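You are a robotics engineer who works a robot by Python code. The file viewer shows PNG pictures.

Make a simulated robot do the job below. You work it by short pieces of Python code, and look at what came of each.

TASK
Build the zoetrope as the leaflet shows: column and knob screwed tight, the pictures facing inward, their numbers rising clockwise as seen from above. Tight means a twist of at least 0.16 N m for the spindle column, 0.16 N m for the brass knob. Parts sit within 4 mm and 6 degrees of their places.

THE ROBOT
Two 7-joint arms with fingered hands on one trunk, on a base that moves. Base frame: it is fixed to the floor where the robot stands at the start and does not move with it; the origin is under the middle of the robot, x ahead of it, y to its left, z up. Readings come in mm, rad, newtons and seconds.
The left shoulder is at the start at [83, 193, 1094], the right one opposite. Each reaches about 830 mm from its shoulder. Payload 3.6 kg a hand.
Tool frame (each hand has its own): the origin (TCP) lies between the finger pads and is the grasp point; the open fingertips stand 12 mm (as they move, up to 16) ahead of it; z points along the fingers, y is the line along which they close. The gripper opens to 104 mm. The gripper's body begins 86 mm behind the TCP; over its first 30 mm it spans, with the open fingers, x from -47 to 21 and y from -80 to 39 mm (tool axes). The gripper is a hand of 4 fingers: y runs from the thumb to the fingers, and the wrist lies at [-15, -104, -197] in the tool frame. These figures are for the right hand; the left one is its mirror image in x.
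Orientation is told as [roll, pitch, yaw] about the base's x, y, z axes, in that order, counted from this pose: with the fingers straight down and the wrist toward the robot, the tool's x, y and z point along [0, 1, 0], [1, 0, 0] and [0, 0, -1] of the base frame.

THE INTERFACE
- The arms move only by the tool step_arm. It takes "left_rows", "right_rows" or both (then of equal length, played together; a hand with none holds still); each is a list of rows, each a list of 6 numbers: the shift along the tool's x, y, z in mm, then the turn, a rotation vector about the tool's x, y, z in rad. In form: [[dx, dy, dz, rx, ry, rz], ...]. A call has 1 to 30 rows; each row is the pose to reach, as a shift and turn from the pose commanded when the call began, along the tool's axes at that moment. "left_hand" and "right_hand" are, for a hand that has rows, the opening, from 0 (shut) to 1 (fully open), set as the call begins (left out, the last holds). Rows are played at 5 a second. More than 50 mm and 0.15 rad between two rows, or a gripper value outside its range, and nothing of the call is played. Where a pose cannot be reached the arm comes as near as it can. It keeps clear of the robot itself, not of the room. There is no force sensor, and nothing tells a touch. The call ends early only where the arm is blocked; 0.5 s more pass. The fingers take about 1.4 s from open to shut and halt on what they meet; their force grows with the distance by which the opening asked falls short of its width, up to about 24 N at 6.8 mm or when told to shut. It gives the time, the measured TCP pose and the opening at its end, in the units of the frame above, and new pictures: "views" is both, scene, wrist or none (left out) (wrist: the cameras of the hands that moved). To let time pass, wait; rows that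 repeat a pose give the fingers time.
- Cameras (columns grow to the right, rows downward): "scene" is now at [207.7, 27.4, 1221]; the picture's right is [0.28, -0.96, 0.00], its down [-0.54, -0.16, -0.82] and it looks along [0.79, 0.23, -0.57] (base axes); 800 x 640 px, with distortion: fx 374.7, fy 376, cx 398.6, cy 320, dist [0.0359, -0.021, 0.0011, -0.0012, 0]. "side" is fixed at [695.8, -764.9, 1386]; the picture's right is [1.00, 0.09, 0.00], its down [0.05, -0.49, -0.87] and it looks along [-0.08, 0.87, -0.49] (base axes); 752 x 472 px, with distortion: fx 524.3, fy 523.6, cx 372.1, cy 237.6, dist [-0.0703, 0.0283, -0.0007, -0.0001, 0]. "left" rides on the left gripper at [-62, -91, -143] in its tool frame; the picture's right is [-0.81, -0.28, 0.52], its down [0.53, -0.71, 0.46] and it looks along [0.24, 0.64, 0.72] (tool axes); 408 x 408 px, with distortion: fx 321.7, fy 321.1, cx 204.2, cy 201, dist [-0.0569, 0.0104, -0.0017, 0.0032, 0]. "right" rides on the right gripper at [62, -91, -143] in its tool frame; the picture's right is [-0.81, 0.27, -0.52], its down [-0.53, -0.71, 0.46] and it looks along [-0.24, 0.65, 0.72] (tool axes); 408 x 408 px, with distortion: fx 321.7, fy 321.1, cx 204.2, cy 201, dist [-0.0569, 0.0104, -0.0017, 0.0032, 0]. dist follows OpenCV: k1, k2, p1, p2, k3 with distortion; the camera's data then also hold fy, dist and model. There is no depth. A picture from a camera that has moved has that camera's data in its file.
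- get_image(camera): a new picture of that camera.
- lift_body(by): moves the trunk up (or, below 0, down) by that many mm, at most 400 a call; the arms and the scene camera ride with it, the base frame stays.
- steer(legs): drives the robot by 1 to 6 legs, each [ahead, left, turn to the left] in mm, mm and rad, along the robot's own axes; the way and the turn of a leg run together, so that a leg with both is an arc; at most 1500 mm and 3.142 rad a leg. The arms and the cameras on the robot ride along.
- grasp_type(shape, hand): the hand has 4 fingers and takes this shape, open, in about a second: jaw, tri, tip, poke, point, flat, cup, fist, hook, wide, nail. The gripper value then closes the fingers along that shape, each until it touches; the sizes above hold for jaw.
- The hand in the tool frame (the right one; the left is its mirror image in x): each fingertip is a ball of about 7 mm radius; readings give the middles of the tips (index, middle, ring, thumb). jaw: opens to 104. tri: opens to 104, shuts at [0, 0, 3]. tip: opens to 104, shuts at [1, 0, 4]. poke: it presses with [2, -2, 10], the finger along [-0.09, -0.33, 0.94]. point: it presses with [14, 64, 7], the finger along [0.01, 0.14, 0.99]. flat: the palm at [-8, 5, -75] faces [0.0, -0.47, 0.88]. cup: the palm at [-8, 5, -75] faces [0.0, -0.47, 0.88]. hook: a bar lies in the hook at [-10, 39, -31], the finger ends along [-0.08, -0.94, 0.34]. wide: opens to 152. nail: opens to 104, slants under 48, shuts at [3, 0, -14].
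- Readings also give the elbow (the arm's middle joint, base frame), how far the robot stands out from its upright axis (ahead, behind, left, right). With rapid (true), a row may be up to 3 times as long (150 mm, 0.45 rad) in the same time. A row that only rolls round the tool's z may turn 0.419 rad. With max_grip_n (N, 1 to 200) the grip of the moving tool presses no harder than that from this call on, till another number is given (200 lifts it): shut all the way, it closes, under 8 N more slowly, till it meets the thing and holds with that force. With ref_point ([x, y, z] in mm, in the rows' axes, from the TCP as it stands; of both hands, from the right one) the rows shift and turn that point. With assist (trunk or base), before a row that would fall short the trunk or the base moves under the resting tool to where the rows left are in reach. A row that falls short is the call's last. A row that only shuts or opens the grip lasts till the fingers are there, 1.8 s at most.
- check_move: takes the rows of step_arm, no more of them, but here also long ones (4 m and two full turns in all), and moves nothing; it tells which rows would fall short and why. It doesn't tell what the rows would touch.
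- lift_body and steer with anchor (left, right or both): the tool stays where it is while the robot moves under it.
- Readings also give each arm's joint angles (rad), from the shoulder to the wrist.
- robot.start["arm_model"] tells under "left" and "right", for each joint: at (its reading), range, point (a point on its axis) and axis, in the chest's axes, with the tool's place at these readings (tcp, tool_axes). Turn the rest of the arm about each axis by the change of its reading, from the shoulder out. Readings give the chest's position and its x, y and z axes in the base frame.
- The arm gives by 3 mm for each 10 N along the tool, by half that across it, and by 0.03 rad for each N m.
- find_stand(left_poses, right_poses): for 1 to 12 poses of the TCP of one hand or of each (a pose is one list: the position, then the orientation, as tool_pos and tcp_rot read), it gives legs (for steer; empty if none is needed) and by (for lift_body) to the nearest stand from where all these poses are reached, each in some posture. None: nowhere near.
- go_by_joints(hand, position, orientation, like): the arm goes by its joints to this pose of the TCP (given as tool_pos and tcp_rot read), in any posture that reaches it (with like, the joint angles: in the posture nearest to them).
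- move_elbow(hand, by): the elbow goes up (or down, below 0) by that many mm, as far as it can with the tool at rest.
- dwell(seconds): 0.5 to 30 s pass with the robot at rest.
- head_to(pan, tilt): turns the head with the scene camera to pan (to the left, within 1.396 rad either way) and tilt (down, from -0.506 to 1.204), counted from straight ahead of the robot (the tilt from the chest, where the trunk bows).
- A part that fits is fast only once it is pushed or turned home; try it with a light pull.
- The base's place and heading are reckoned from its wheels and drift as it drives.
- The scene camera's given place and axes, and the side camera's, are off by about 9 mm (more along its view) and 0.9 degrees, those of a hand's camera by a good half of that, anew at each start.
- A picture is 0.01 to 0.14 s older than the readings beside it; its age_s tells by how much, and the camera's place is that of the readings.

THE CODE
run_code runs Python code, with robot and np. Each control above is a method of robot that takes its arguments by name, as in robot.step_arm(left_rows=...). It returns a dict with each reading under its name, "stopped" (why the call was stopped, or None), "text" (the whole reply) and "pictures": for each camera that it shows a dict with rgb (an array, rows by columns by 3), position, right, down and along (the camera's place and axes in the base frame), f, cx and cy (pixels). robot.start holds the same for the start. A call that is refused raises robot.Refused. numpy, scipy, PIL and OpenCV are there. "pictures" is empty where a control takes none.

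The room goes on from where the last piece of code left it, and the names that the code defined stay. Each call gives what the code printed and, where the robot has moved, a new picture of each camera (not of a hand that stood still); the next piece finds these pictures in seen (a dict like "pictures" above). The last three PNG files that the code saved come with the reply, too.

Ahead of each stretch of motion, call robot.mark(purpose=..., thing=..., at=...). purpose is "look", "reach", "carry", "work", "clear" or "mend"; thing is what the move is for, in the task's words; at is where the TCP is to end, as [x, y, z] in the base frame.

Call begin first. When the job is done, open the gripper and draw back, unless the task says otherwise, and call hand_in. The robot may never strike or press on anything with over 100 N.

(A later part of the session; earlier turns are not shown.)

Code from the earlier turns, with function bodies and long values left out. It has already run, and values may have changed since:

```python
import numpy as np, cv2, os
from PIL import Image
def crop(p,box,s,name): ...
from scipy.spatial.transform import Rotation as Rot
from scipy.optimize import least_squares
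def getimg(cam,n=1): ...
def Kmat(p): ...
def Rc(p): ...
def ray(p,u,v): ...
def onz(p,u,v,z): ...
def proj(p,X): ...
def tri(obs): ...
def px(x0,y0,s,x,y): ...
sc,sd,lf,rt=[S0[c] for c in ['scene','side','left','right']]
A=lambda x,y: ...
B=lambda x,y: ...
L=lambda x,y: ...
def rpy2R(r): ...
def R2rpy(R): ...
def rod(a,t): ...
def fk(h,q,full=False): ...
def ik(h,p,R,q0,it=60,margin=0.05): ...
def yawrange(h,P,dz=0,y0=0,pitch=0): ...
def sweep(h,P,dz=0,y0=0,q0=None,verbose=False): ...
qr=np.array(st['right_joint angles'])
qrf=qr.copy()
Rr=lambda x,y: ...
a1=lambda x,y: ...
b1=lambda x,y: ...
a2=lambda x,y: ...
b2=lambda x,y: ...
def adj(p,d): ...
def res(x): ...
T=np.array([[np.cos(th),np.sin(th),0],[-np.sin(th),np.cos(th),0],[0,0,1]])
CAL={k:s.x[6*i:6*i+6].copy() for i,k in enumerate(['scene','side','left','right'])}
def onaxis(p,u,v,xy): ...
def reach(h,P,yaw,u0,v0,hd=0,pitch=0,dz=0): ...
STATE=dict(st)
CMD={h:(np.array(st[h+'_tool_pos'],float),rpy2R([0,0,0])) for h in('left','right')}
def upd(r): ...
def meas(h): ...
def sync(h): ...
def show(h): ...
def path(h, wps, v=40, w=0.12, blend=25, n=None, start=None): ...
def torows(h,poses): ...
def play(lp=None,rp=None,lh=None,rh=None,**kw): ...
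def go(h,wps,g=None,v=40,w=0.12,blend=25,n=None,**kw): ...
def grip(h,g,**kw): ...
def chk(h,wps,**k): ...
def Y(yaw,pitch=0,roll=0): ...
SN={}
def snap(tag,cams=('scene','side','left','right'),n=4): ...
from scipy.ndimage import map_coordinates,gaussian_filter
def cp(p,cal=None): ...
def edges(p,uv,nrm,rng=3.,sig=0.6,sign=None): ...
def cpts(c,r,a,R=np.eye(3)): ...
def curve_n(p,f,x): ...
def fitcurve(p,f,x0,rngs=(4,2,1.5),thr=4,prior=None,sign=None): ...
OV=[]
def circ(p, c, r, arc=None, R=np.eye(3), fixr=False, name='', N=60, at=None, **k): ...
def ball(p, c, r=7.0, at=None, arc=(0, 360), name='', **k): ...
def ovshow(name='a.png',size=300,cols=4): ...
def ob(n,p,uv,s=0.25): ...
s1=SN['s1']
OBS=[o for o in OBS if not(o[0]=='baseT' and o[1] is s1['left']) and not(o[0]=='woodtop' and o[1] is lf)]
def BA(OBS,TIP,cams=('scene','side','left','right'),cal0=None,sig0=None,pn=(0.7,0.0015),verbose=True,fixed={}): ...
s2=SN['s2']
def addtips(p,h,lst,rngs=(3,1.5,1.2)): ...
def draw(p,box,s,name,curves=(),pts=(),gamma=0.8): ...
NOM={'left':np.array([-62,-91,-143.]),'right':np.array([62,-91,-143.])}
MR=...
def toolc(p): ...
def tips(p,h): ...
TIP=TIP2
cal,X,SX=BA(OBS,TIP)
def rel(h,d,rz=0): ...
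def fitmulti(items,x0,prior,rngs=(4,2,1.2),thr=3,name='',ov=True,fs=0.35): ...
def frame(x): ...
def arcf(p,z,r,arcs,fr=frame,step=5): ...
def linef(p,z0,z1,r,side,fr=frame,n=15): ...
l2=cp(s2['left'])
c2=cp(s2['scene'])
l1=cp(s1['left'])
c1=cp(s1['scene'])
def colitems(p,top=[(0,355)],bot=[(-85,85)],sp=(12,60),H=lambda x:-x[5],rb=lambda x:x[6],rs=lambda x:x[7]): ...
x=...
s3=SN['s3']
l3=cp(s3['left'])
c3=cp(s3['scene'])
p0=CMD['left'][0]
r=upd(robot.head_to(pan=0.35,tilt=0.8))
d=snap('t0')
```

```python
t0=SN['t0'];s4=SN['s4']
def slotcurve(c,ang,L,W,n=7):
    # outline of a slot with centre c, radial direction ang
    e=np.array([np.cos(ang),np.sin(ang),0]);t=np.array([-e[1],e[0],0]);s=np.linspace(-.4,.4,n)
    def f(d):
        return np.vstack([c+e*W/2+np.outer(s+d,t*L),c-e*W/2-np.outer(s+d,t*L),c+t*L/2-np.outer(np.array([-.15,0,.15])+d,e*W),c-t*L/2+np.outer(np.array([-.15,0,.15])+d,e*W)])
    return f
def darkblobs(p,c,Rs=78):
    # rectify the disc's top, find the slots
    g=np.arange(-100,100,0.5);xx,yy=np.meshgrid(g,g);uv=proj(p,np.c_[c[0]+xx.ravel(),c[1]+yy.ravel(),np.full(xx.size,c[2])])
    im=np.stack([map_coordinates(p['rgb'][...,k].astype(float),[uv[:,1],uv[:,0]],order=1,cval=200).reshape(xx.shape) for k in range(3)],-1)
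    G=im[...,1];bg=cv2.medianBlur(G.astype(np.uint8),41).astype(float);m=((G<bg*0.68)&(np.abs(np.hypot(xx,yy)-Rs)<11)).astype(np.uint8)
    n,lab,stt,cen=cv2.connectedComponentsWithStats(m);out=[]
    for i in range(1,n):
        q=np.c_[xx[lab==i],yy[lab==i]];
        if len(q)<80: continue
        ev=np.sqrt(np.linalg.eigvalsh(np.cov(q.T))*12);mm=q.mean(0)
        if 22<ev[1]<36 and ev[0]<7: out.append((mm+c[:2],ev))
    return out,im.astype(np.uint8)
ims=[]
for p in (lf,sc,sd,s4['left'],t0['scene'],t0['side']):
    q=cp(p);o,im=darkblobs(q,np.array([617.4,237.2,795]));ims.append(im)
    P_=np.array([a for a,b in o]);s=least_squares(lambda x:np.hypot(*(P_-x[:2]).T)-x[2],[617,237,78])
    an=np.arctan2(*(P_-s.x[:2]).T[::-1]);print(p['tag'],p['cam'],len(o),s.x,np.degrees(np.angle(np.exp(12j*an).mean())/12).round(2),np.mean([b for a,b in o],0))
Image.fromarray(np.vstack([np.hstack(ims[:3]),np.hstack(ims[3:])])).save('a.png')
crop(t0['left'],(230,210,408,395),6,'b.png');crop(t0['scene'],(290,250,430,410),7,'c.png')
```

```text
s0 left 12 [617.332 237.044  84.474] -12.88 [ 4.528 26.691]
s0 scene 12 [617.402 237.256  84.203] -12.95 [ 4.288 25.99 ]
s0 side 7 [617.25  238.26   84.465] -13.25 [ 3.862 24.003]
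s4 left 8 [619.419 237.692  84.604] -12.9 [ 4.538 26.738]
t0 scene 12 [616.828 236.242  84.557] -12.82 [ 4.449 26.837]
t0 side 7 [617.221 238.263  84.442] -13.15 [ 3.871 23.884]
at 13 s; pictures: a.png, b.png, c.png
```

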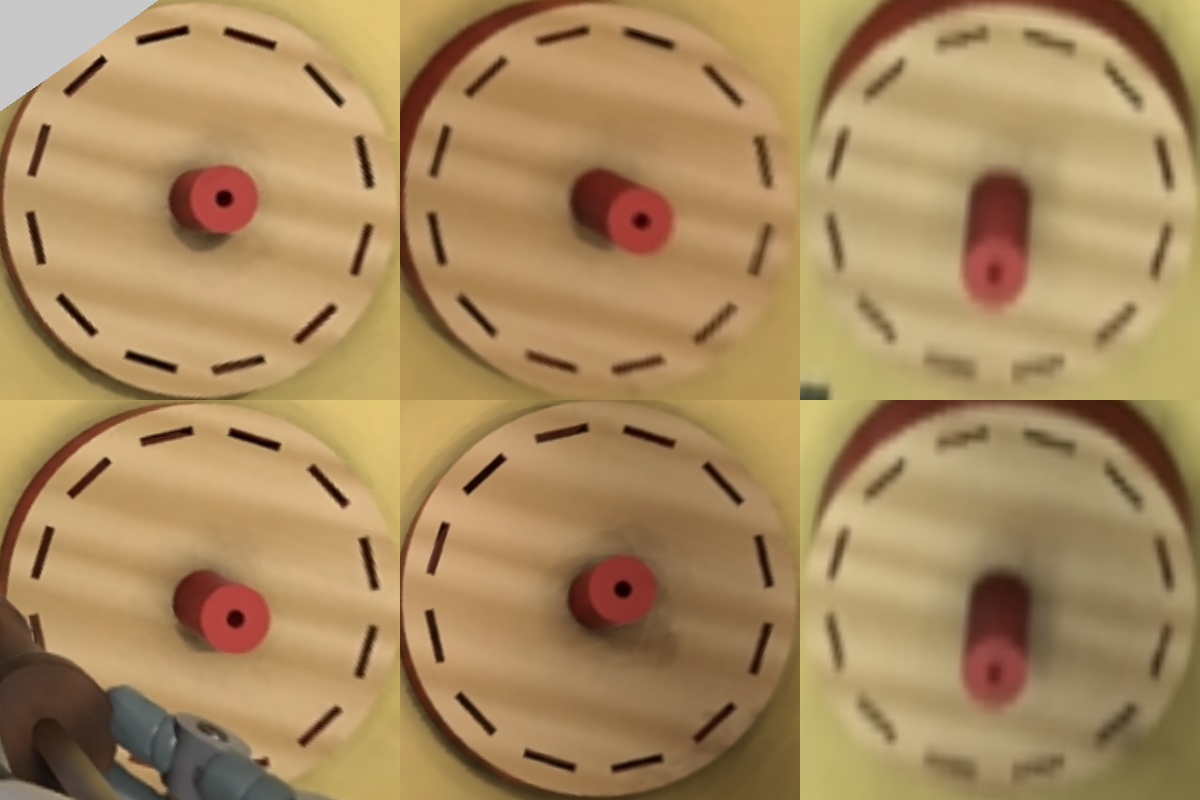

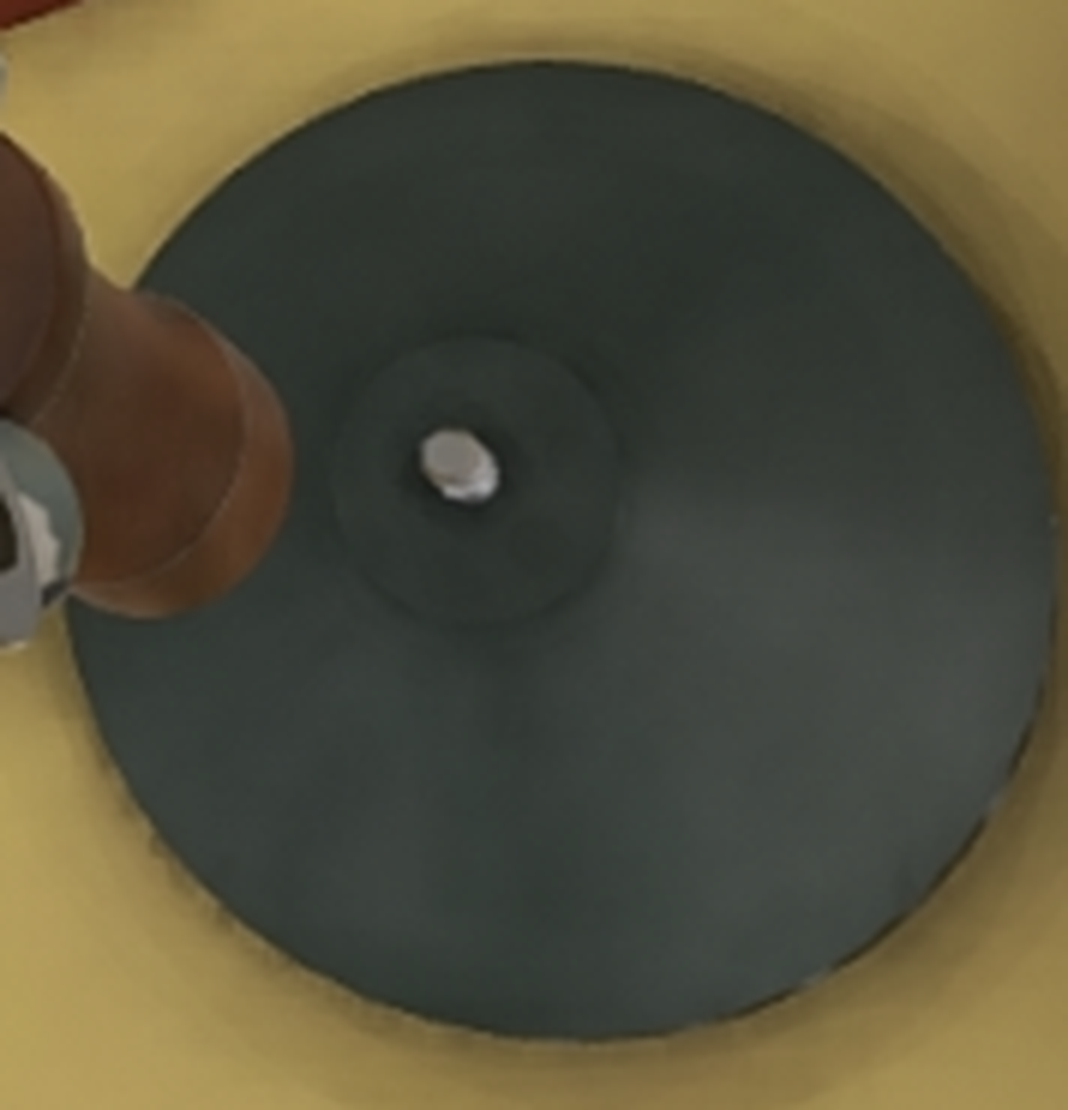

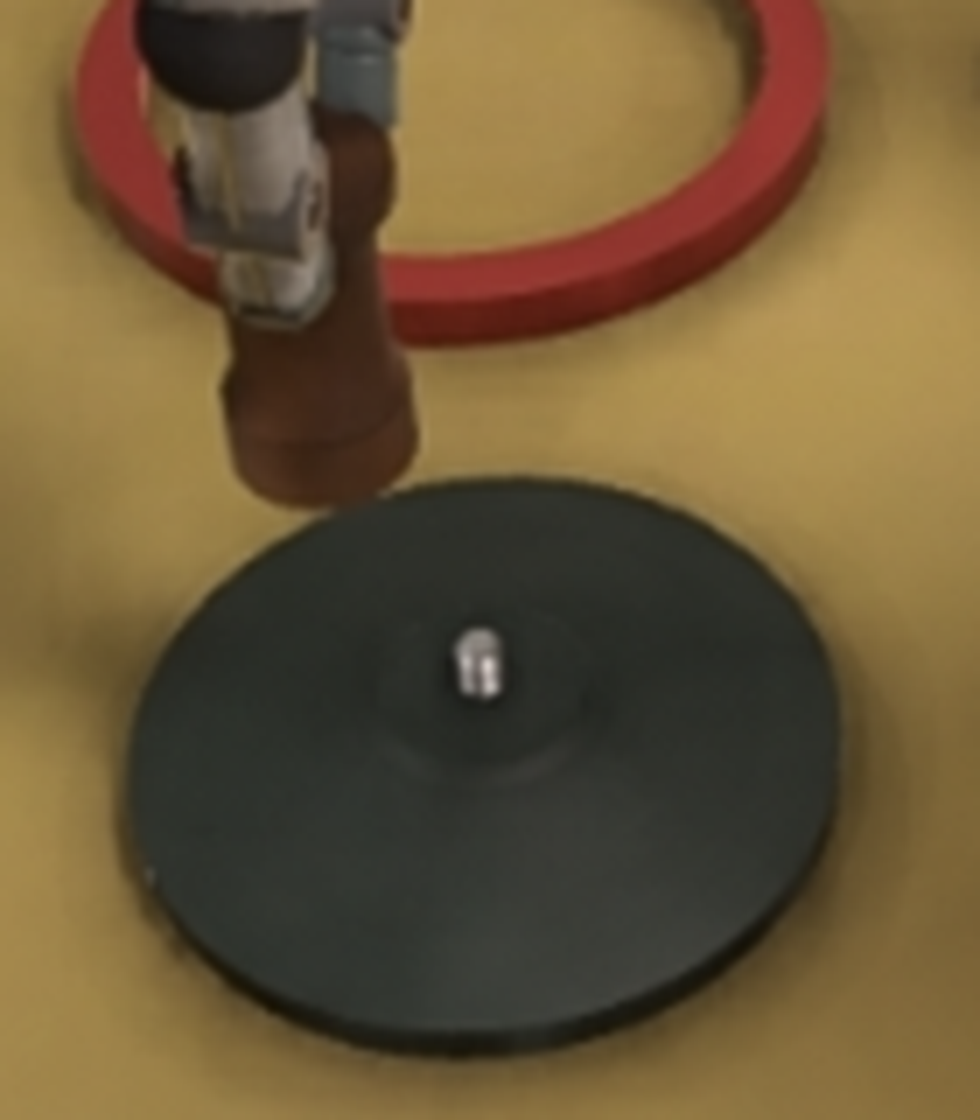

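```python
EPOCH=lambda p:p['tag'][0]
def etrans(p,e):
    q=dict(p);R=Rot.from_euler('z',e[2]).as_matrix();c=np.array([500,300,0.]);q['position']=R@(np.array(p['position'])-c)+c+[e[0],e[1],0]
    for k in('right','down','along'): q[k]=R@p[k]
    return q
def BA(OBS,TIP,cur,pn=(0.9,0.0012),verbose=True,it=12,prior={}):
    cams=['scene','side','left','right'];cnt={}
    for o in OBS: cnt[o[0]]=cnt.get(o[0],0)+1
    names=sorted(n for n in cnt if cnt[n]>1 or n in prior);ni={n:i for i,n in enumerate(names)};pics={}
    for o in OBS:
        if o[0] in ni: pics.setdefault((o[1]['tag'],o[1]['cam']),[o[1],[],[]])[1].append(o)
    for t in TIP: pics.setdefault((t[0]['tag'],t[0]['cam']),[t[0],[],[]])[2].append(t)
    keys=list(pics);eps=sorted({k[0][0] for k in keys}-{cur});oe=24;op=oe+3*len(eps);ox=op+6*len(keys);N=ox+3*len(names)
    x=np.zeros(N);x[:24]=np.concatenate([CAL[c] for c in cams])
    for n in names: x[ox+3*ni[n]:ox+3*ni[n]+3]=prior[n][0] if n in prior else tri([(cp(o[1]),*o[2]) for o in OBS if o[0]==n])[0]
    mu=np.zeros(N);pw=np.zeros(N)
    pw[:24]=1/np.concatenate([np.array([5,5,9,.009,.009,.009])*s for s in(1,1.3,.65,.65)]);pw[oe:op]=np.tile(1/np.array([5,5,.01]),len(eps))
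    for i,k in enumerate(keys): pw[op+6*i:op+6*i+6]=1/(np.repeat(pn,3)*(0.01 if k[1]=='side' else 1))
    for n in prior: mu[ox+3*ni[n]:ox+3*ni[n]+3]=prior[n][0];pw[ox+3*ni[n]:ox+3*ni[n]+3]=1/np.array(prior[n][1])
    h6=np.array([.01,.01,.01,1e-5,1e-5,1e-5])
    for k_ in range(it):
        H=np.diag(pw**2);g=pw**2*(x-mu);allr=[]
        for i,k in enumerate(keys):
            p,os_,ts=pics[k];ic=6*cams.index(k[1]);ip=op+6*i;ie=oe+3*eps.index(k[0][0]) if (k[0][0] in eps and k[1]!='side') else None
            d=x[ic:ic+6]+x[ip:ip+6];e=x[ie:ie+3] if ie is not None else np.zeros(3)
            if os_:
                idx=np.array([ox+3*ni[o[0]] for o in os_]);Xs=x[idx[:,None]+np.arange(3)];uv=np.array([o[2] for o in os_]);sg=np.array([o[3] for o in os_])[:,None]
                F_=lambda d,e,Xs:(proj(adj(etrans(p,e),d),Xs)-uv)/sg
                r=F_(d,e,Xs);J=np.zeros((len(os_),2,N))
                for j in range(6): J[:,:,ic+j]=J[:,:,ip+j]=(F_(d+np.eye(6)[j]*h6[j],e,Xs)-r)/h6[j]
                for j in range(3):
                    J[np.arange(len(os_)),:,idx+j]=(F_(d,e,Xs+np.eye(3)[j]*.01)-r)/.01
                    if ie is not None: hh=[.01,.01,1e-5][j];J[:,:,ie+j]=(F_(d,e+np.eye(3)[j]*hh,Xs)-r)/hh
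                w=1/np.sqrt(1+(r**2).sum(1)/6);J=(J*w[:,None,None]).reshape(-1,N);rr=(r*w[:,None]).ravel();nz=np.flatnonzero(np.abs(J).sum(0));Jn=J[:,nz]
                H[np.ix_(nz,nz)]+=Jn.T@Jn;g[nz]+=Jn.T@rr;allr+=[(o[0],k,v*o[3],np.linalg.norm(v)) for o,v in zip(os_,r)]
            for t in ts:
                sg=1.2*p['f']/np.linalg.norm(t[1]-p['position'])+.3;own=k[1] in NOM and len(t)<4;dd=x[ic:ic+6] if own else d
                F_=lambda d:(proj(adj(p,d),t[1])[0]-t[2])/sg
                r=F_(dd);J=np.zeros((2,N))
                for j in range(6):
                    J[:,ic+j]=(F_(dd+np.eye(6)[j]*h6[j])-r)/h6[j]
                    if not own: J[:,ip+j]=J[:,ic+j]
                nz=np.flatnonzero(np.abs(J).sum(0));H[np.ix_(nz,nz)]+=J[:,nz].T@J[:,nz];g[nz]+=J[:,nz].T@r
        dx=-np.linalg.solve(H+1e-9*np.eye(N),g);x+=dx
        if np.abs(dx).max()<1e-3: break
    sdv=np.sqrt(np.diag(np.linalg.inv(H+1e-9*np.eye(N))))
    cal={c:x[6*k:6*k+6].copy() for k,c in enumerate(cams)};Xo=dict(zip(names,x[ox:].reshape(-1,3)));SX=dict(zip(names,sdv[ox:].reshape(-1,3)))
    BA.pp={k:x[op+6*i:op+6*i+6] for i,k in enumerate(keys)};BA.ep={e:x[oe+3*i:oe+3*i+3] for i,e in enumerate(eps)};BA.res=allr
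    if verbose:
        print('rms',np.sqrt(np.mean([a[3]**2 for a in allr])/2).round(2),'epochs',BA.ep,'worst',[(a[0],a[1],a[2].round(1)) for a in sorted(allr,key=lambda a:-a[3])[:4]])
        for k,c in enumerate(cams): print(c,cal[c][:3].round(1),(cal[c][3:]*1e3).round(1),'+-',sdv[6*k:6*k+3].round(1),(sdv[6*k+3:6*k+6]*1e3).round(1))
    return cal,Xo,SX
def cpp(p): return adj(p,CAL[p['cam']]+BA.pp.get((p['tag'],p['cam']),0))
def slotobs(p,c,a0,pref='slot',skip=(),show=False):
    q=cp(p);o,im=darkblobs(q,np.array(c),84.5);out={}
    for m,ev in o:
        a=np.arctan2(m[1]-c[1],m[0]-c[0]);k=int(round((a-a0)/(np.pi/6)))%12
        if k in skip or ev[1]<23.5: continue
        f=lambda x,d:slotcurve(np.array([x[0],x[1],c[2]]),a0+k*np.pi/6,x[2],x[3])(d)
        x,e,inl,md=fitcurve(q,f,np.array([m[0],m[1],26.6,4.4]),rngs=(1.3,1),prior=[5,5,2,1])
        if inl.sum()>=16:
            uv=proj(q,[x[0],x[1],c[2]])[0];out[k]=(x,uv)
            if pref: ob(pref+str(k),p,uv,0.15 if p['cam']!='side' else 0.25)
    return out
for p in (lf,sc,sd,s1['scene'],s2['scene'],s3['scene'],s4['left'],s4['scene'],t0['scene']):
    o=slotobs(p,[617.4,237.2,795],np.radians(-12.9));print(p['tag'],p['cam'],len(o),np.mean([v[0][2:] for v in o.values()],0))
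for p in (s4['left'],t0['scene']): ob('hub',p,circ(cp(p),X['hub'],16,name='hub',rngs=(3,1.5))[2])
for p in (t0['left'],t0['scene']):
    ob('white',p,circ(cp(p),X['white'],17,name='white',rngs=(4,2,1.2))[2])
    ob('blue',p,circ(cp(p),X['blue'],11,name='blue',rngs=(2.5,1.2))[2],0.4)
ob('baseT',t0['left'],circ(cp(t0['left']),X['baseT'],70,arc=[(95,265)],name='base',rngs=(5,3,1.5))[2],0.4)
ob('baseT',t0['scene'],circ(cp(t0['scene']),X['baseT'],70,arc=[(95,265)],name='base',rngs=(5,3,1.5))[2],0.3)
ob('baseT',s3['left'],circ(cp(s3['left']),X['baseT'],70,arc=[(95,265)],name='base',rngs=(5,3,1.5))[2],0.4)
ob('baseT',s2['scene'],circ(cp(s2['scene']),X['baseT'],70,arc=[(95,265)],name='base',rngs=(5,3,1.5))[2],0.3)
ob('lfBL',t0['scene'],px(0,0,1.8,903,647),0.7);ob('lfTL',t0['scene'],px(0,0,1.8,923,209),0.7)
ovshow('a.png')
cal,X,SX=BA(OBS,TIP,'t');CAL.update(cal)
for n in ('baseT','hub','white','blue','slot0','slot6','lfBL','lfTL'): print(n,X[n].round(1),SX[n].round(1))
for k,v in BA.pp.items():
    p=SN[k[0]][k[1]]
    if k[1] in NOM: print(k,(Rc(p).T@v[:3]).round(1),(v[3:]*1e3).round(1),'read-cam',(p['st'][k[1]+'_tool_pos']-toolc(p)[0]).round(1))
    elif k[1]=='scene': print(k,(Rc(p).T@v[:3]).round(1),(v[3:]*1e3).round(1))
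```

```text
s0 left 12 [26.611  4.209]
s0 scene 12 [26.509  4.513]
s0 side 4 [28.199  5.402]
s1 scene 12 [26.563  4.542]
s2 scene 12 [26.55   4.531]
s3 scene 12 [26.57   4.527]
s4 left 8 [26.826  4.321]
s4 scene 7 [26.423  4.509]
t0 scene 12 [26.607  4.127]
hub left s4 [619.57 237.98 815.29] r 16.08 px [256.92 173.16] inl 58/60 md 0.07
hub scene t0 [616.89 236.25 815.29] r 16.08 px [551.56 455.02] inl 55/60 md 0.10
white left t0 [607.34 692.45 787.56] r 17.15 px [128.94 381.67] inl 60/60 md 0.05
blue left t0 [942.59 448.5  787.  ] r 10.98 px [327.49  81.36] inl 58/60 md 0.06
white scene t0 [607.92 691.37 787.56] r 17.09 px [200.12 359.97] inl 60/60 md 0.05
blue scene t0 [941.08 449.2  787.  ] r 10.77 px [437.84 258.72] inl 58/60 md 0.13
base left t0 [689.39 490.39 790.48] r 70.78 px [312.43 293.06] inl 22/29 md 0.06
base scene t0 [689.   490.34 790.48] r 70.49 px [359.21 353.84] inl 29/29 md 0.09
base left s3 [689.34 490.27 790.48] r 70.16 px [195.95  95.4 ] inl 26/29 md 0.09
base scene s2 [689.27 489.98 790.48] r 70.01 px [233.97 332.39] inl 29/29 md 0.01
rms 0.38 epochs {'s': array([-0.67 , -0.275,  0.001])} worst [('c4R', ('s0', 'scene'), array([-0.2, -1.1])), ('c5R', ('s0', 'scene'), array([-0.7, -0.8])), ('c11L', ('s0', 'side'), array([ 0.7, -0.7])), ('c7R', ('s0', 'scene'), array([-0.1, -0.8]))]
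scene [-0.3  1.6 11.1] [5.8 2.4 7.8] +- [1.3 1.3 1.7] [2.7 2.1 2.3]
side [1.9 5.3 6.2] [-5.   0.1  0.2] +- [3.7 3.1 4.7] [2.4 2.7 3.8]
left [-3.2  4.5  9.3] [-1.6 -4.3 -1.6] +- [0.7 0.7 1.6] [2.5 2.4 2.4]
right [ 3.9 -3.3 -3. ] [1.  0.7 0.8] +- [2.1 2.  2.1] [4.1 4.2 3.3]
baseT [689.8 490.9 790.4] [1.2 1.3 1.5]
hub [617.6 237.6 815.6] [1.4 1.4 1.4]
white [607.9 690.6 788.3] [1.2 1.8 1.7]
blue [941.6 450.1 787.1] [2.8 1.5 2.5]
slot0 [699.7 219.1 795.5] [1.4 1.5 1.5]
slot6 [535.5 256.2 795.9] [1.3 1.4 1.4]
lfBL [755.  306.1 781.7] [1.7 1.5 1.8]
lfTL [ 891.7  365.2 1044.7] [2.2 1.5 1.6]
('s0', 'scene') [ 0.   0.1 -0.3] [ 0.4 -0.  -0.2]
('s0', 'left') [0.1 0.1 0.1] [-0.3  0.1  0. ] read-cam [-1.   1.7 -0.9]
('s0', 'right') [ 0.2 -0.1  0.3] [0. 0. 0.] read-cam [ 1.7  0.4 -2.7]
('s1', 'left') [-1.2  0.4  0.3] [-0. -0.  0.] read-cam [-2.3  1.2 -0.1]
('s1', 'scene') [0.1 0.1 0.2] [-0.2  0.   0.2]
('s2', 'left') [ 0.7 -0.4 -0. ] [ 0.1 -0.2 -0.3] read-cam [0.8 1.  0.1]
('s2', 'scene') [-0.1  0.1  0.2] [-0.1  0.  -0.1]
('s3', 'scene') [-0.   0.   0.2] [-0.   0.1  0.1]
('s4', 'left') [-0.4 -0.3 -0.9] [-0.1  0.1  0.2] read-cam [-1.1  1.1 -2.1]
('s4', 'scene') [ 0.  -0.1  0.1] [-0.   0.  -0.3]
('t0', 'scene') [ 0.1 -0.1 -0.4] [ 0.  -0.1  0.4]
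('t0', 'left') [-0.1  0.2 -0.8] [-0.2  0.1  0. ] read-cam [-0.6  1.8 -1.2]
('s3', 'left') [ 0.3 -0.1  0.4] [ 0.3 -0.1 -0. ] read-cam [-0.7  1.1 -0.9]
at 13 s; pictures: a.png
```

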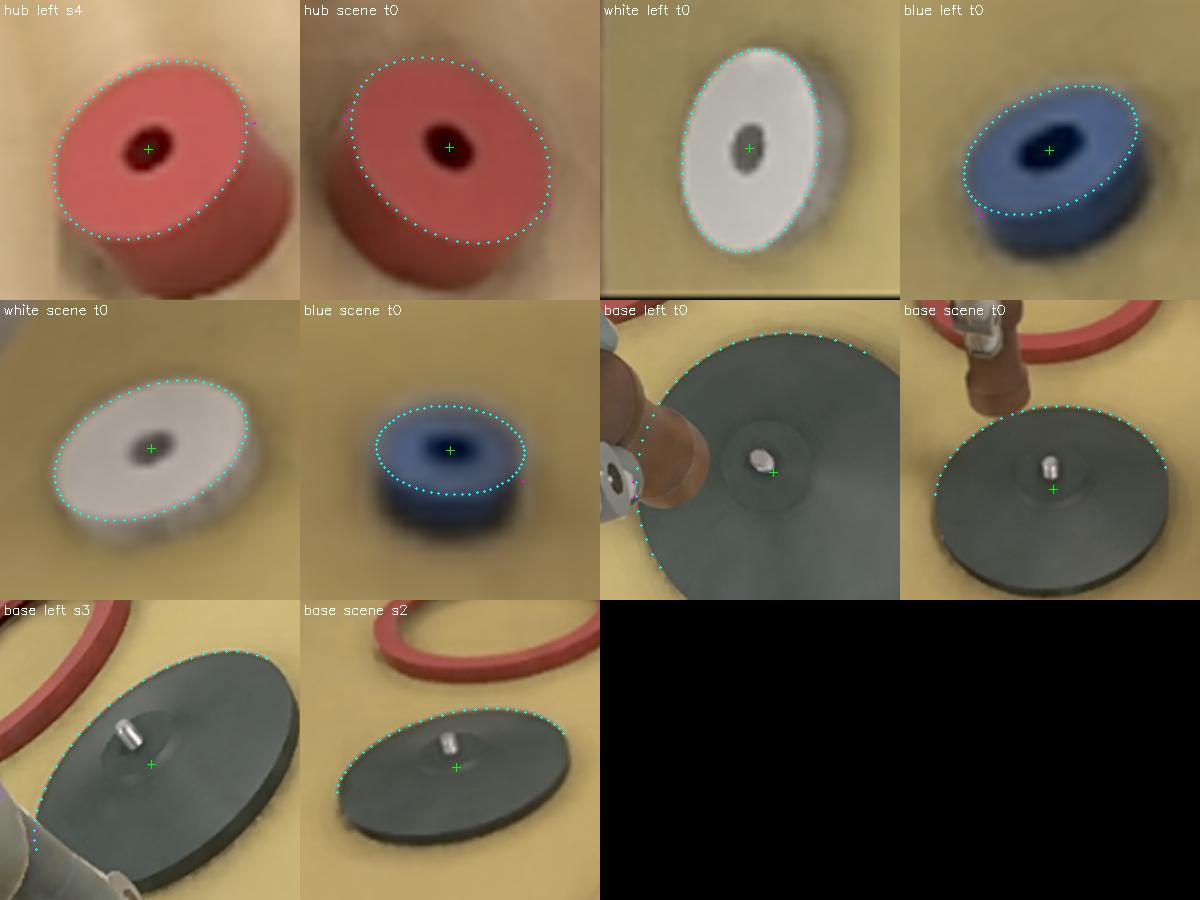

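```python
def fixpose(p):
    if p['cam'] in NOM and 'raw' not in p:
        h=p['cam'];p['raw']={k:p[k] for k in('position','right','down','along')};R=rpy2R(p['st'][h+'_tcp_rot'])
        p['position']=np.array(p['st'][h+'_tool_pos'])+R@NOM[h];p['right'],p['down'],p['along']=MR[h]@R.T
for tag in SN:
    for p in SN[tag].values(): fixpose(p)
def snap(tag,cams=('scene','side','left','right'),n=4):
    d={}
    for c in cams:
        p=getimg(c,n);p['cam']=c;p['tag']=tag;p['st']=dict(STATE);p['cmd']=dict(CMD);fixpose(p);d[c]=p
    SN[tag]=d;return d
def tool(p,h): return np.array(p['st'][h+'_tool_pos']),rpy2R(p['st'][h+'_tcp_rot'])
def tips(p,h):
    P_,R=tool(p,h);return P_+np.array(p['st'][h+'_fingertips'])@R.T
TIP=[(p,tips(p,'left')[i],uv) for (p,Xt,uv),i in zip(TIP,[0,1]*6)]
# right fingertips, for the right camera and the scene camera
for p,i,at,arc in [(rt,0,px(0,0,4,862,775),(60,230)),(rt,1,px(0,0,4,940,828),(20,200)),(t0['scene'],0,px(0,0,1.8,1324,283),(30,220)),(t0['scene'],1,px(0,0,1.8,1362,288),(10,190)),(t0['scene'],2,px(0,0,1.8,1409,286),(10,190))]:
    q=cp(p);Xt=tips(p,'right')[i];uv=ball(q,Xt,7,at,arc,'r%d'%i,rngs=(2,1.2));print((proj(q,Xt)[0]-uv).round(1));TIP.append((p,Xt,uv))
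cal,X,SX=BA(OBS,TIP,'t',pn=(0.5,0.0012));CAL.update(cal)
for n in ('baseT','hub','white','blue','woodtop','lfBL','lfTL'): print(n,X[n].round(1),SX[n].round(1))
for p,Xt,uv in TIP: print(p['cam'],p['tag'],(proj(cp(p),Xt)[0]-uv).round(1),end='; ')
b=X['baseT']
for p,uv in [(t0['scene'],px(290,250,7,477,645)),(s2['left'],px(0,0,3,573,277)),(t0['side'],px(290,130,6,746,343))]: print(onaxis(cp(p),*uv,b))
for p,uv in [(t0['scene'],px(290,250,7,482,685)),(s2['left'],px(0,0,3,590,298))]: print(onaxis(cp(p),*uv,b))
print(circ(cp(t0['left']),[b[0],b[1],815],3.7,at=px(230,210,6,452,458),arc=[(80,280)],name='stud',rngs=(1.5,1.))[0])
print(circ(cp(t0['left']),[b[0],b[1],804],20,name='boss',rngs=(2.5,1.5),thr=0.7)[0])
# column in the hand, in tool coordinates, from several pictures
def toolcam(p,h):
    q=cp(p);P_,R=tool(p,h);F_=np.diag([1,-1,-1.]);q['position']=F_@R.T@(q['position']-P_)
    for k in('right','down','along'): q[k]=F_@R.T@q[k]
    return q   # frame: tool x, -tool y, -tool z (so z is up)
its=colitems(toolcam(t0['left'],'left'),[(-10,170)],[(-40,85)],(4,16),-60,16.5,4)+colitems(toolcam(t0['scene'],'left'),None,[(-85,85)],None,-60,16.5,4)+colitems(toolcam(s4['scene'],'left'),None,[(-85,85)],None,-60,16.5,4)+colitems(toolcam(t0['side'],'left'),None,[(-85,85)],(8,40),-60,16.5,4)+colitems(toolcam(s4['side'],'left'),[(100,260)],[(-85,85)],(8,40),-60,16.5,4)
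xc=fitmulti(its,[0,1,0,0,0],[3,3,3,.05,.05],name='col');c_,R_=frame(xc);print('foot',c_-60*R_[:,2])
ovshow('a.png')
```

```text
r0 right s0 r 6.55 px [215.03 192.82] inl 23/29 md 0.21
[-1.4  0.8]
r1 right s0 r 6.70 px [234.52 207.4 ] inl 28/30 md 0.09
[-1.4 -3.3]
r0 scene t0 r 6.64 px [734.92 157.67] inl 32/32 md 0.06
[-3.7  2. ]
r1 scene t0 r 7.92 px [757.32 160.1 ] inl 20/30 md 0.18
[-4.5  1.2]
r2 scene t0 r 6.65 px [783.47 159.85] inl 30/30 md 0.06
[-4.1  1.1]
rms 0.38 epochs {'s': array([-0.56 ,  0.053,  0.   ])} worst [('c5R', ('s0', 'scene'), array([-0.7, -0.9])), ('c4R', ('s0', 'scene'), array([-0.2, -1. ])), ('c11L', ('s0', 'side'), array([ 0.7, -0.7])), ('c7R', ('s0', 'scene'), array([-0.1, -0.8]))]
scene [-2.2  2.9 12.7] [7.4 1.8 7.7] +- [1.1 1.1 0.7] [2.1 1.8 1.4]
side [ 1.1  4.8 10.4] [-4.9  0.9 -0.8] +- [3.  2.6 3.5] [2.  2.4 3.2]
left [-3.1  4.6 10. ] [-0.7 -6.5 -2.5] +- [0.6 0.6 0.8] [2.  2.  1.7]
right [ 3.  -3.9 -5.4] [ 1.9 -0.2  0.9] +- [1.3 1.3 1.7] [3.7 3.8 3. ]
baseT [689.6 493.1 790. ] [0.9 0.7 1.1]
hub [617.6 240.1 814.9] [0.8 0.6 0.9]
white [608.1 692.9 787.5] [0.9 1.4 1.4]
blue [939.9 452.  788.1] [2.6 0.9 2. ]
woodtop [481.9 474.4 840. ] [0.9 1.  1.2]
lfBL [754.8 308.4 781.5] [1.3 0.7 1.3]
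lfTL [ 890.9  367.4 1044.2] [1.9 0.8 0.9]
left s1 [-1.1 -2. ]; left s1 [-0.8 -0.8]; left s0 [1.1 0.7]; left s0 [0.1 0.3]; scene s1 [ 0.3 -0.6]; scene s1 [-0.7  0.5]; scene s0 [-0.2  1. ]; scene s0 [0.2 0.5]; left s2 [0.3 0.8]; left s2 [-0.1 -0.2]; scene s2 [-0.1  0.5]; scene s2 [-0.3 -0.2]; right s0 [0.2 2. ]; right s0 [-0.1 -2.2]; scene t0 [0.3 0.4]; scene t0 [-0.4 -0.4]; scene t0 [ 0.2 -0.5]; [689.427 493.421 814.888]
[689.768 492.63  815.46 ]
[689.621 493.089 814.495]
[689.437 493.405 803.22 ]
[689.801 492.527 804.74 ]
stud left t0 [689.61 492.33 815.  ] r 3.89 px [304.79 285.86] inl 34/34 md 0.15
[689.611 492.332 815.   ]
boss left t0 [688.89 492.7  804.  ] r 20.78 px [308.23 290.17] inl 43/60 md 0.27
[688.888 492.698 804.   ]
col [ 0.269  0.657 -0.21  -0.004 -0.026] +- [0.094 0.144 0.193 0.003 0.002] inl 253/326 md 0.22
foot [  1.812   0.425 -60.19 ]
at 13 s; pictures: a.png
```

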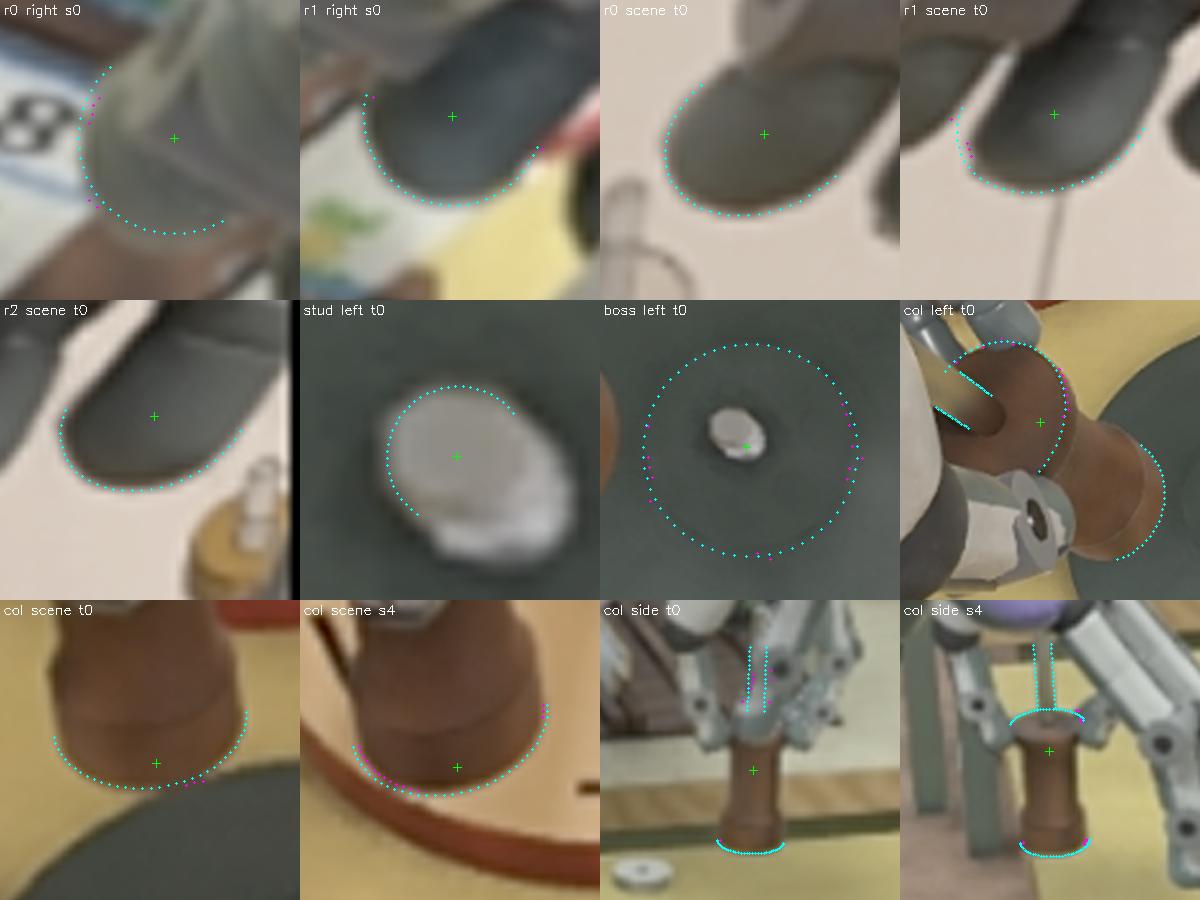

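```python
def chest(): return np.array(STATE['chest position']),np.array(STATE['chest axes']).T
def ikw(h,P,R,q0=None,it=120,ch=None):
    c,C=ch or chest();return ik(h,C.T@(np.array(P)-c),C.T@R,STATE[h+'_joint angles'] if q0 is None else q0,it)
def armpts(h,q,ch=None):
    c,C=ch or chest();return c+fk(h,q,True)[2]@C.T
B0=np.array([689.6,492.7,803.5])
for yaw in (0.7,0.9,1.1):
    Rp=Y(yaw,-0.35);tip=B0+55*np.array([-np.cos(yaw),-np.sin(yaw),0]);tip[2]=794;Pp=tip-Rp@[14,64,7]
    print('z axis',Rp[:,2],Pp)
    for q0 in (qr,qrf):
        q,e=ikw('right',Pp,Rp,q0);print(yaw,e.round(1),q.round(2),armpts('right',q)[[3,5]].round(0).tolist())
q=None
for y in np.arange(0.8,-3.6,-0.4):
    q,e=ikw('left',B0+[0,0,62],Y(y),q);print(round(y,1),round(e,1),q.round(2),armpts('left',q)[[3,5]].round(0).tolist())
```

```text
z axis [ 0.262  0.221 -0.939] [608.735 406.284 778.63 ]
0.7 133.9 [ 1.96  0.31 -2.01  2.21 -2.81  1.2  -1.47] [[579.0, 29.0, 1024.0], [487.0, 287.0, 934.0]]
0.7 0.0 [ 1.45  0.42 -1.53  2.19  0.03 -1.21  1.12] [[510.0, 0.0, 903.0], [492.0, 288.0, 928.0]]
z axis [ 0.213  0.269 -0.939] [627.515 391.941 778.63 ]
0.9 20.2 [ 1.32  0.51 -1.3   2.13 -2.81  0.94 -2.45] [[481.0, -29.0, 888.0], [536.0, 253.0, 928.0]]
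0.9 0.0 [ 1.41  0.53 -1.39  2.13  0.27 -0.92  0.79] [[496.0, -33.0, 906.0], [536.0, 253.0, 928.0]]
z axis [ 0.156  0.306 -0.939] [648.77  381.615 778.63 ]
1.1 0.0 [ 1.62  0.6  -1.54  2.01 -2.57  0.6  -2.54] [[520.0, -53.0, 958.0], [587.0, 227.0, 928.0]]
1.1 0.0 [ 1.45  0.58 -1.33  2.01  0.66 -0.7   0.39] [[499.0, -49.0, 921.0], [587.0, 227.0, 928.0]]
0.8 0.0 [ 2.24  0.83 -1.79  2.16  0.99 -1.76  2.11] [[507.0, 696.0, 1109.0], [606.0, 428.0, 1063.0]]
0.4 0.0 [ 2.19  0.99 -1.74  2.25  0.87 -1.53  1.71] [[472.0, 729.0, 1098.0], [588.0, 466.0, 1063.0]]
0.0 0.0 [ 2.11  1.13 -1.65  2.26  0.88 -1.25  1.25] [[435.0, 754.0, 1086.0], [585.0, 508.0, 1063.0]]
-0.4 0.0 [ 2.06  1.22 -1.58  2.18  1.1  -0.98  0.69] [[411.0, 766.0, 1082.0], [599.0, 547.0, 1063.0]]
-0.8 0.0 [ 2.02  1.22 -1.52  2.04  1.49 -0.88  0.02] [[409.0, 767.0, 1078.0], [628.0, 578.0, 1063.0]]
-1.2 0.0 [ 1.96  1.15 -1.43  1.86  1.84 -1.   -0.61] [[426.0, 758.0, 1069.0], [666.0, 595.0, 1063.0]]
-1.6 0.0 [ 1.91  1.04 -1.34  1.67  2.01 -1.26 -1.07] [[455.0, 738.0, 1057.0], [708.0, 597.0, 1063.0]]
-2.0 0.0 [ 1.92  0.9  -1.33  1.49  2.07 -1.53 -1.43] [[488.0, 711.0, 1053.0], [747.0, 581.0, 1063.0]]
-2.4 0.0 [ 2.02  0.77 -1.47  1.35  2.11 -1.72 -1.79] [[518.0, 682.0, 1067.0], [777.0, 552.0, 1063.0]]
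-2.8 0.0 [ 2.16  0.66 -1.7   1.28  2.15 -1.83 -2.15] [[541.0, 653.0, 1094.0], [793.0, 514.0, 1063.0]]
-3.2 0.0 [ 2.26  0.56 -1.88  1.28  2.11 -1.89 -2.5 ] [[555.0, 627.0, 1117.0], [793.0, 472.0, 1063.0]]
at 13 s; pictures: none, as the robot has not moved
```

```python
yaw=1.0;Rp=Y(yaw,-0.35);tipP=B0+55*np.array([-np.cos(yaw),-np.sin(yaw),0]);tipP[2]=793.5;Pp=tipP-Rp@[14,64,7]
Ppre=Pp+[-25,-40,95]
qT,e=ikw('right',Ppre,Rp,qrf);print(qT,e,Ppre)
q0=np.array(STATE['right_joint angles']);c,C=chest()
for t in np.linspace(0,1,11):
    q=q0+t*(qT-q0);p,R=fk('right',q);P_=c+C@p;R_=C@R;tp=P_+R_@[14,64,7];line=meas('right')[0]+t*(Ppre-meas('right')[0])
    print(t.round(1),P_.round(0),'tip uv',(T@tp).round(0),'off',np.linalg.norm(P_-line).round(0),armpts('right',q)[[3,5]].round(0).tolist())
qA,e=ikw('right',Ppre,Rp,q0);print(qA,e)
```

```text
[ 1.512  0.691 -1.188  2.362  0.663 -1.005  0.609] 0.008396947413065889 [612.884 346.246 873.13 ]
0.0 [ 740.  167. 1063.] tip uv [ 821.  -73. 1056.] off 1.0 [[546.0, -71.0, 1097.0], [635.0, 151.0, 1260.0]]
0.1 [ 698.  259. 1042.] tip uv [ 809.   36. 1031.] off 79.0 [[545.0, -71.0, 1081.0], [635.0, 159.0, 1232.0]]
0.2 [ 639.  332. 1054.] tip uv [ 771.  131. 1033.] off 152.0 [[543.0, -72.0, 1065.0], [632.0, 166.0, 1204.0]]
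0.3 [ 589.  377. 1095.] tip uv [ 729.  199. 1061.] off 213.0 [[541.0, -73.0, 1050.0], [627.0, 173.0, 1177.0]]
0.4 [ 571.  397. 1147.] tip uv [ 702.  236. 1104.] off 254.0 [[537.0, -74.0, 1034.0], [619.0, 178.0, 1151.0]]
0.5 [ 591.  399. 1184.] tip uv [ 700.  246. 1141.] off 272.0 [[533.0, -75.0, 1019.0], [610.0, 184.0, 1125.0]]
0.6 [ 635.  393. 1184.] tip uv [ 721.  239. 1156.] off 265.0 [[527.0, -75.0, 1004.0], [598.0, 188.0, 1101.0]]
0.7 [ 678.  386. 1139.] tip uv [ 753.  225. 1135.] off 231.0 [[521.0, -76.0, 990.0], [585.0, 192.0, 1079.0]]
0.8 [ 697.  379. 1058.] tip uv [ 777.  211. 1075.] off 173.0 [[514.0, -77.0, 976.0], [570.0, 195.0, 1058.0]]
0.9 [675. 368. 961.] tip uv [774. 201. 987.] off 94.0 [[506.0, -78.0, 963.0], [554.0, 197.0, 1040.0]]
1.0 [613. 346. 873.] tip uv [729. 193. 889.] off 0.0 [[497.0, -79.0, 950.0], [536.0, 199.0, 1023.0]]
[ 1.626  0.721 -1.31   2.361 -2.5    0.944 -2.439] 0.04104406095715683
at 13 s; pictures: none, as the robot has not moved
```

```python
yaw=1.2;Rp=Y(yaw,-0.35);tipP=B0+56*np.array([-np.cos(yaw),-np.sin(yaw),0]);tipP[2]=793.0;Pp=tipP-Rp@[14,64,7];print(Pp)
wp=[(Pp+[5,-90,150],Y(0.75,-0.2)),(Pp+[0,-8,30],Rp)]
chk('right',wp+[(Pp,Rp)],blend=50)
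```

```text
[659.702 377.162 777.63 ]
every row is in reach
right fingertips at the last pose, as now bent (base frame): [[675.0, 431.0, 795.0], [691.0, 426.0, 794.0], [707.0, 418.0, 798.0], [641.0, 326.0, 756.0]]
at 13 s; pictures: scene, side
```

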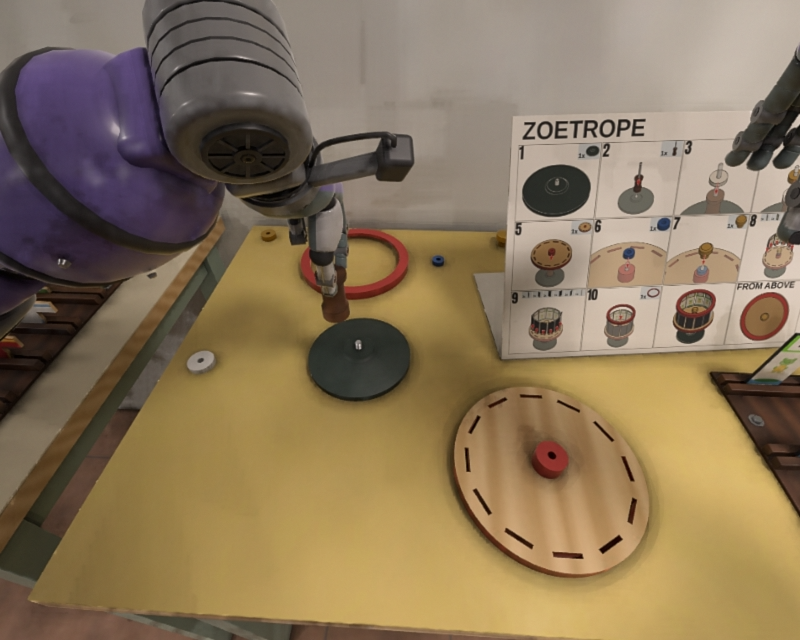

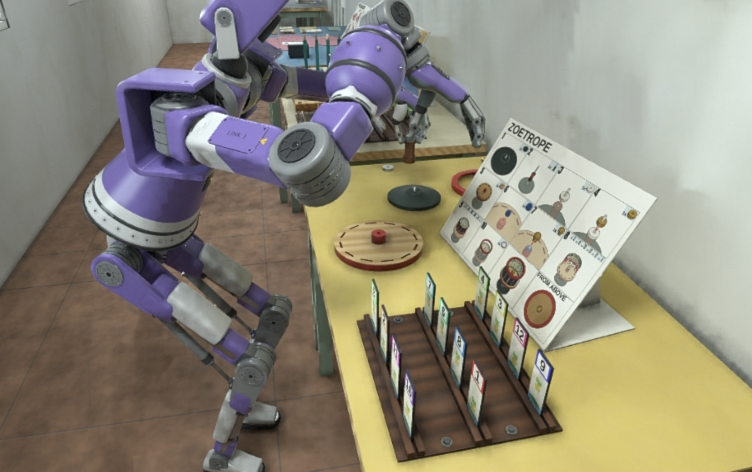

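```python
def align(a,b=np.array([0,0,1.])):
    a=np.array(a,float)/np.linalg.norm(a);v=np.cross(a,b);return Rot.from_rotvec(v/max(np.linalg.norm(v),1e-12)*np.arctan2(np.linalg.norm(v),a@b)).as_matrix()
foot=np.array([1.8,-0.4,60.2]);Rfix=align([0.0257,0.004,1])
def colpose(z,yaw,xy=B0[:2]):
    R=Y(yaw)@Rfix;return (np.array([xy[0],xy[1],z])-R@foot,R)
robot.mark(purpose='reach',thing='base of the zoetrope, to steady it',at=[float(v) for v in Pp])
r=upd(robot.grasp_type(shape='point',hand='right'));print(STATE['right_fingertips'])
rp=path('right',[(Pp+[5,-130,120],Y(0.75,-0.2)),(Pp+[0,-8,25],Rp)],blend=50)
lp=path('left',[colpose(832,0.4)],n=len(rp))
r=play(lp=lp,rp=rp);print(STATE['right_fingertips'],STATE['right_elbow'])
d=snap('t1');crop(d['left'],(160,180,408,408),4.5,'a.png');crop(d['scene'],(280,280,460,440),6,'b.png');crop(d['right'],(0,0,408,408),2.5,'c.png')
```

```text
[[13.8, 64.0, 1.1], [-9.0, -7.6, -54.2], [-25.4, -10.9, -56.2], [17.0, 33.3, -27.0]]
left pos [690.2 493.5 892.7] rpy [-0.019  0.001  0.406] err [-0.1  0.8  0.5] [ 0.007 -0.     0.006] w 26.3 q [ 1.64  0.92 -0.99  2.26  0.76 -1.83  1.44]
right pos [660.2 370.3 802.4] rpy [ 0.    -0.351  1.203] err [ 0.5  1.1 -0.2] [ 0.001 -0.     0.003] w 0.0 q [ 1.67  0.64 -1.48  1.97 -2.2   0.56 -2.9 ]
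[[12.7, 58.9, 2.5], [-9.5, -7.1, -56.5], [-24.9, -9.1, -62.6], [16.6, 31.1, -26.8]] [525.1, -66.4, 973.8]
at 18 s; pictures: scene, right, left, side, a.png, b.png, c.png
```

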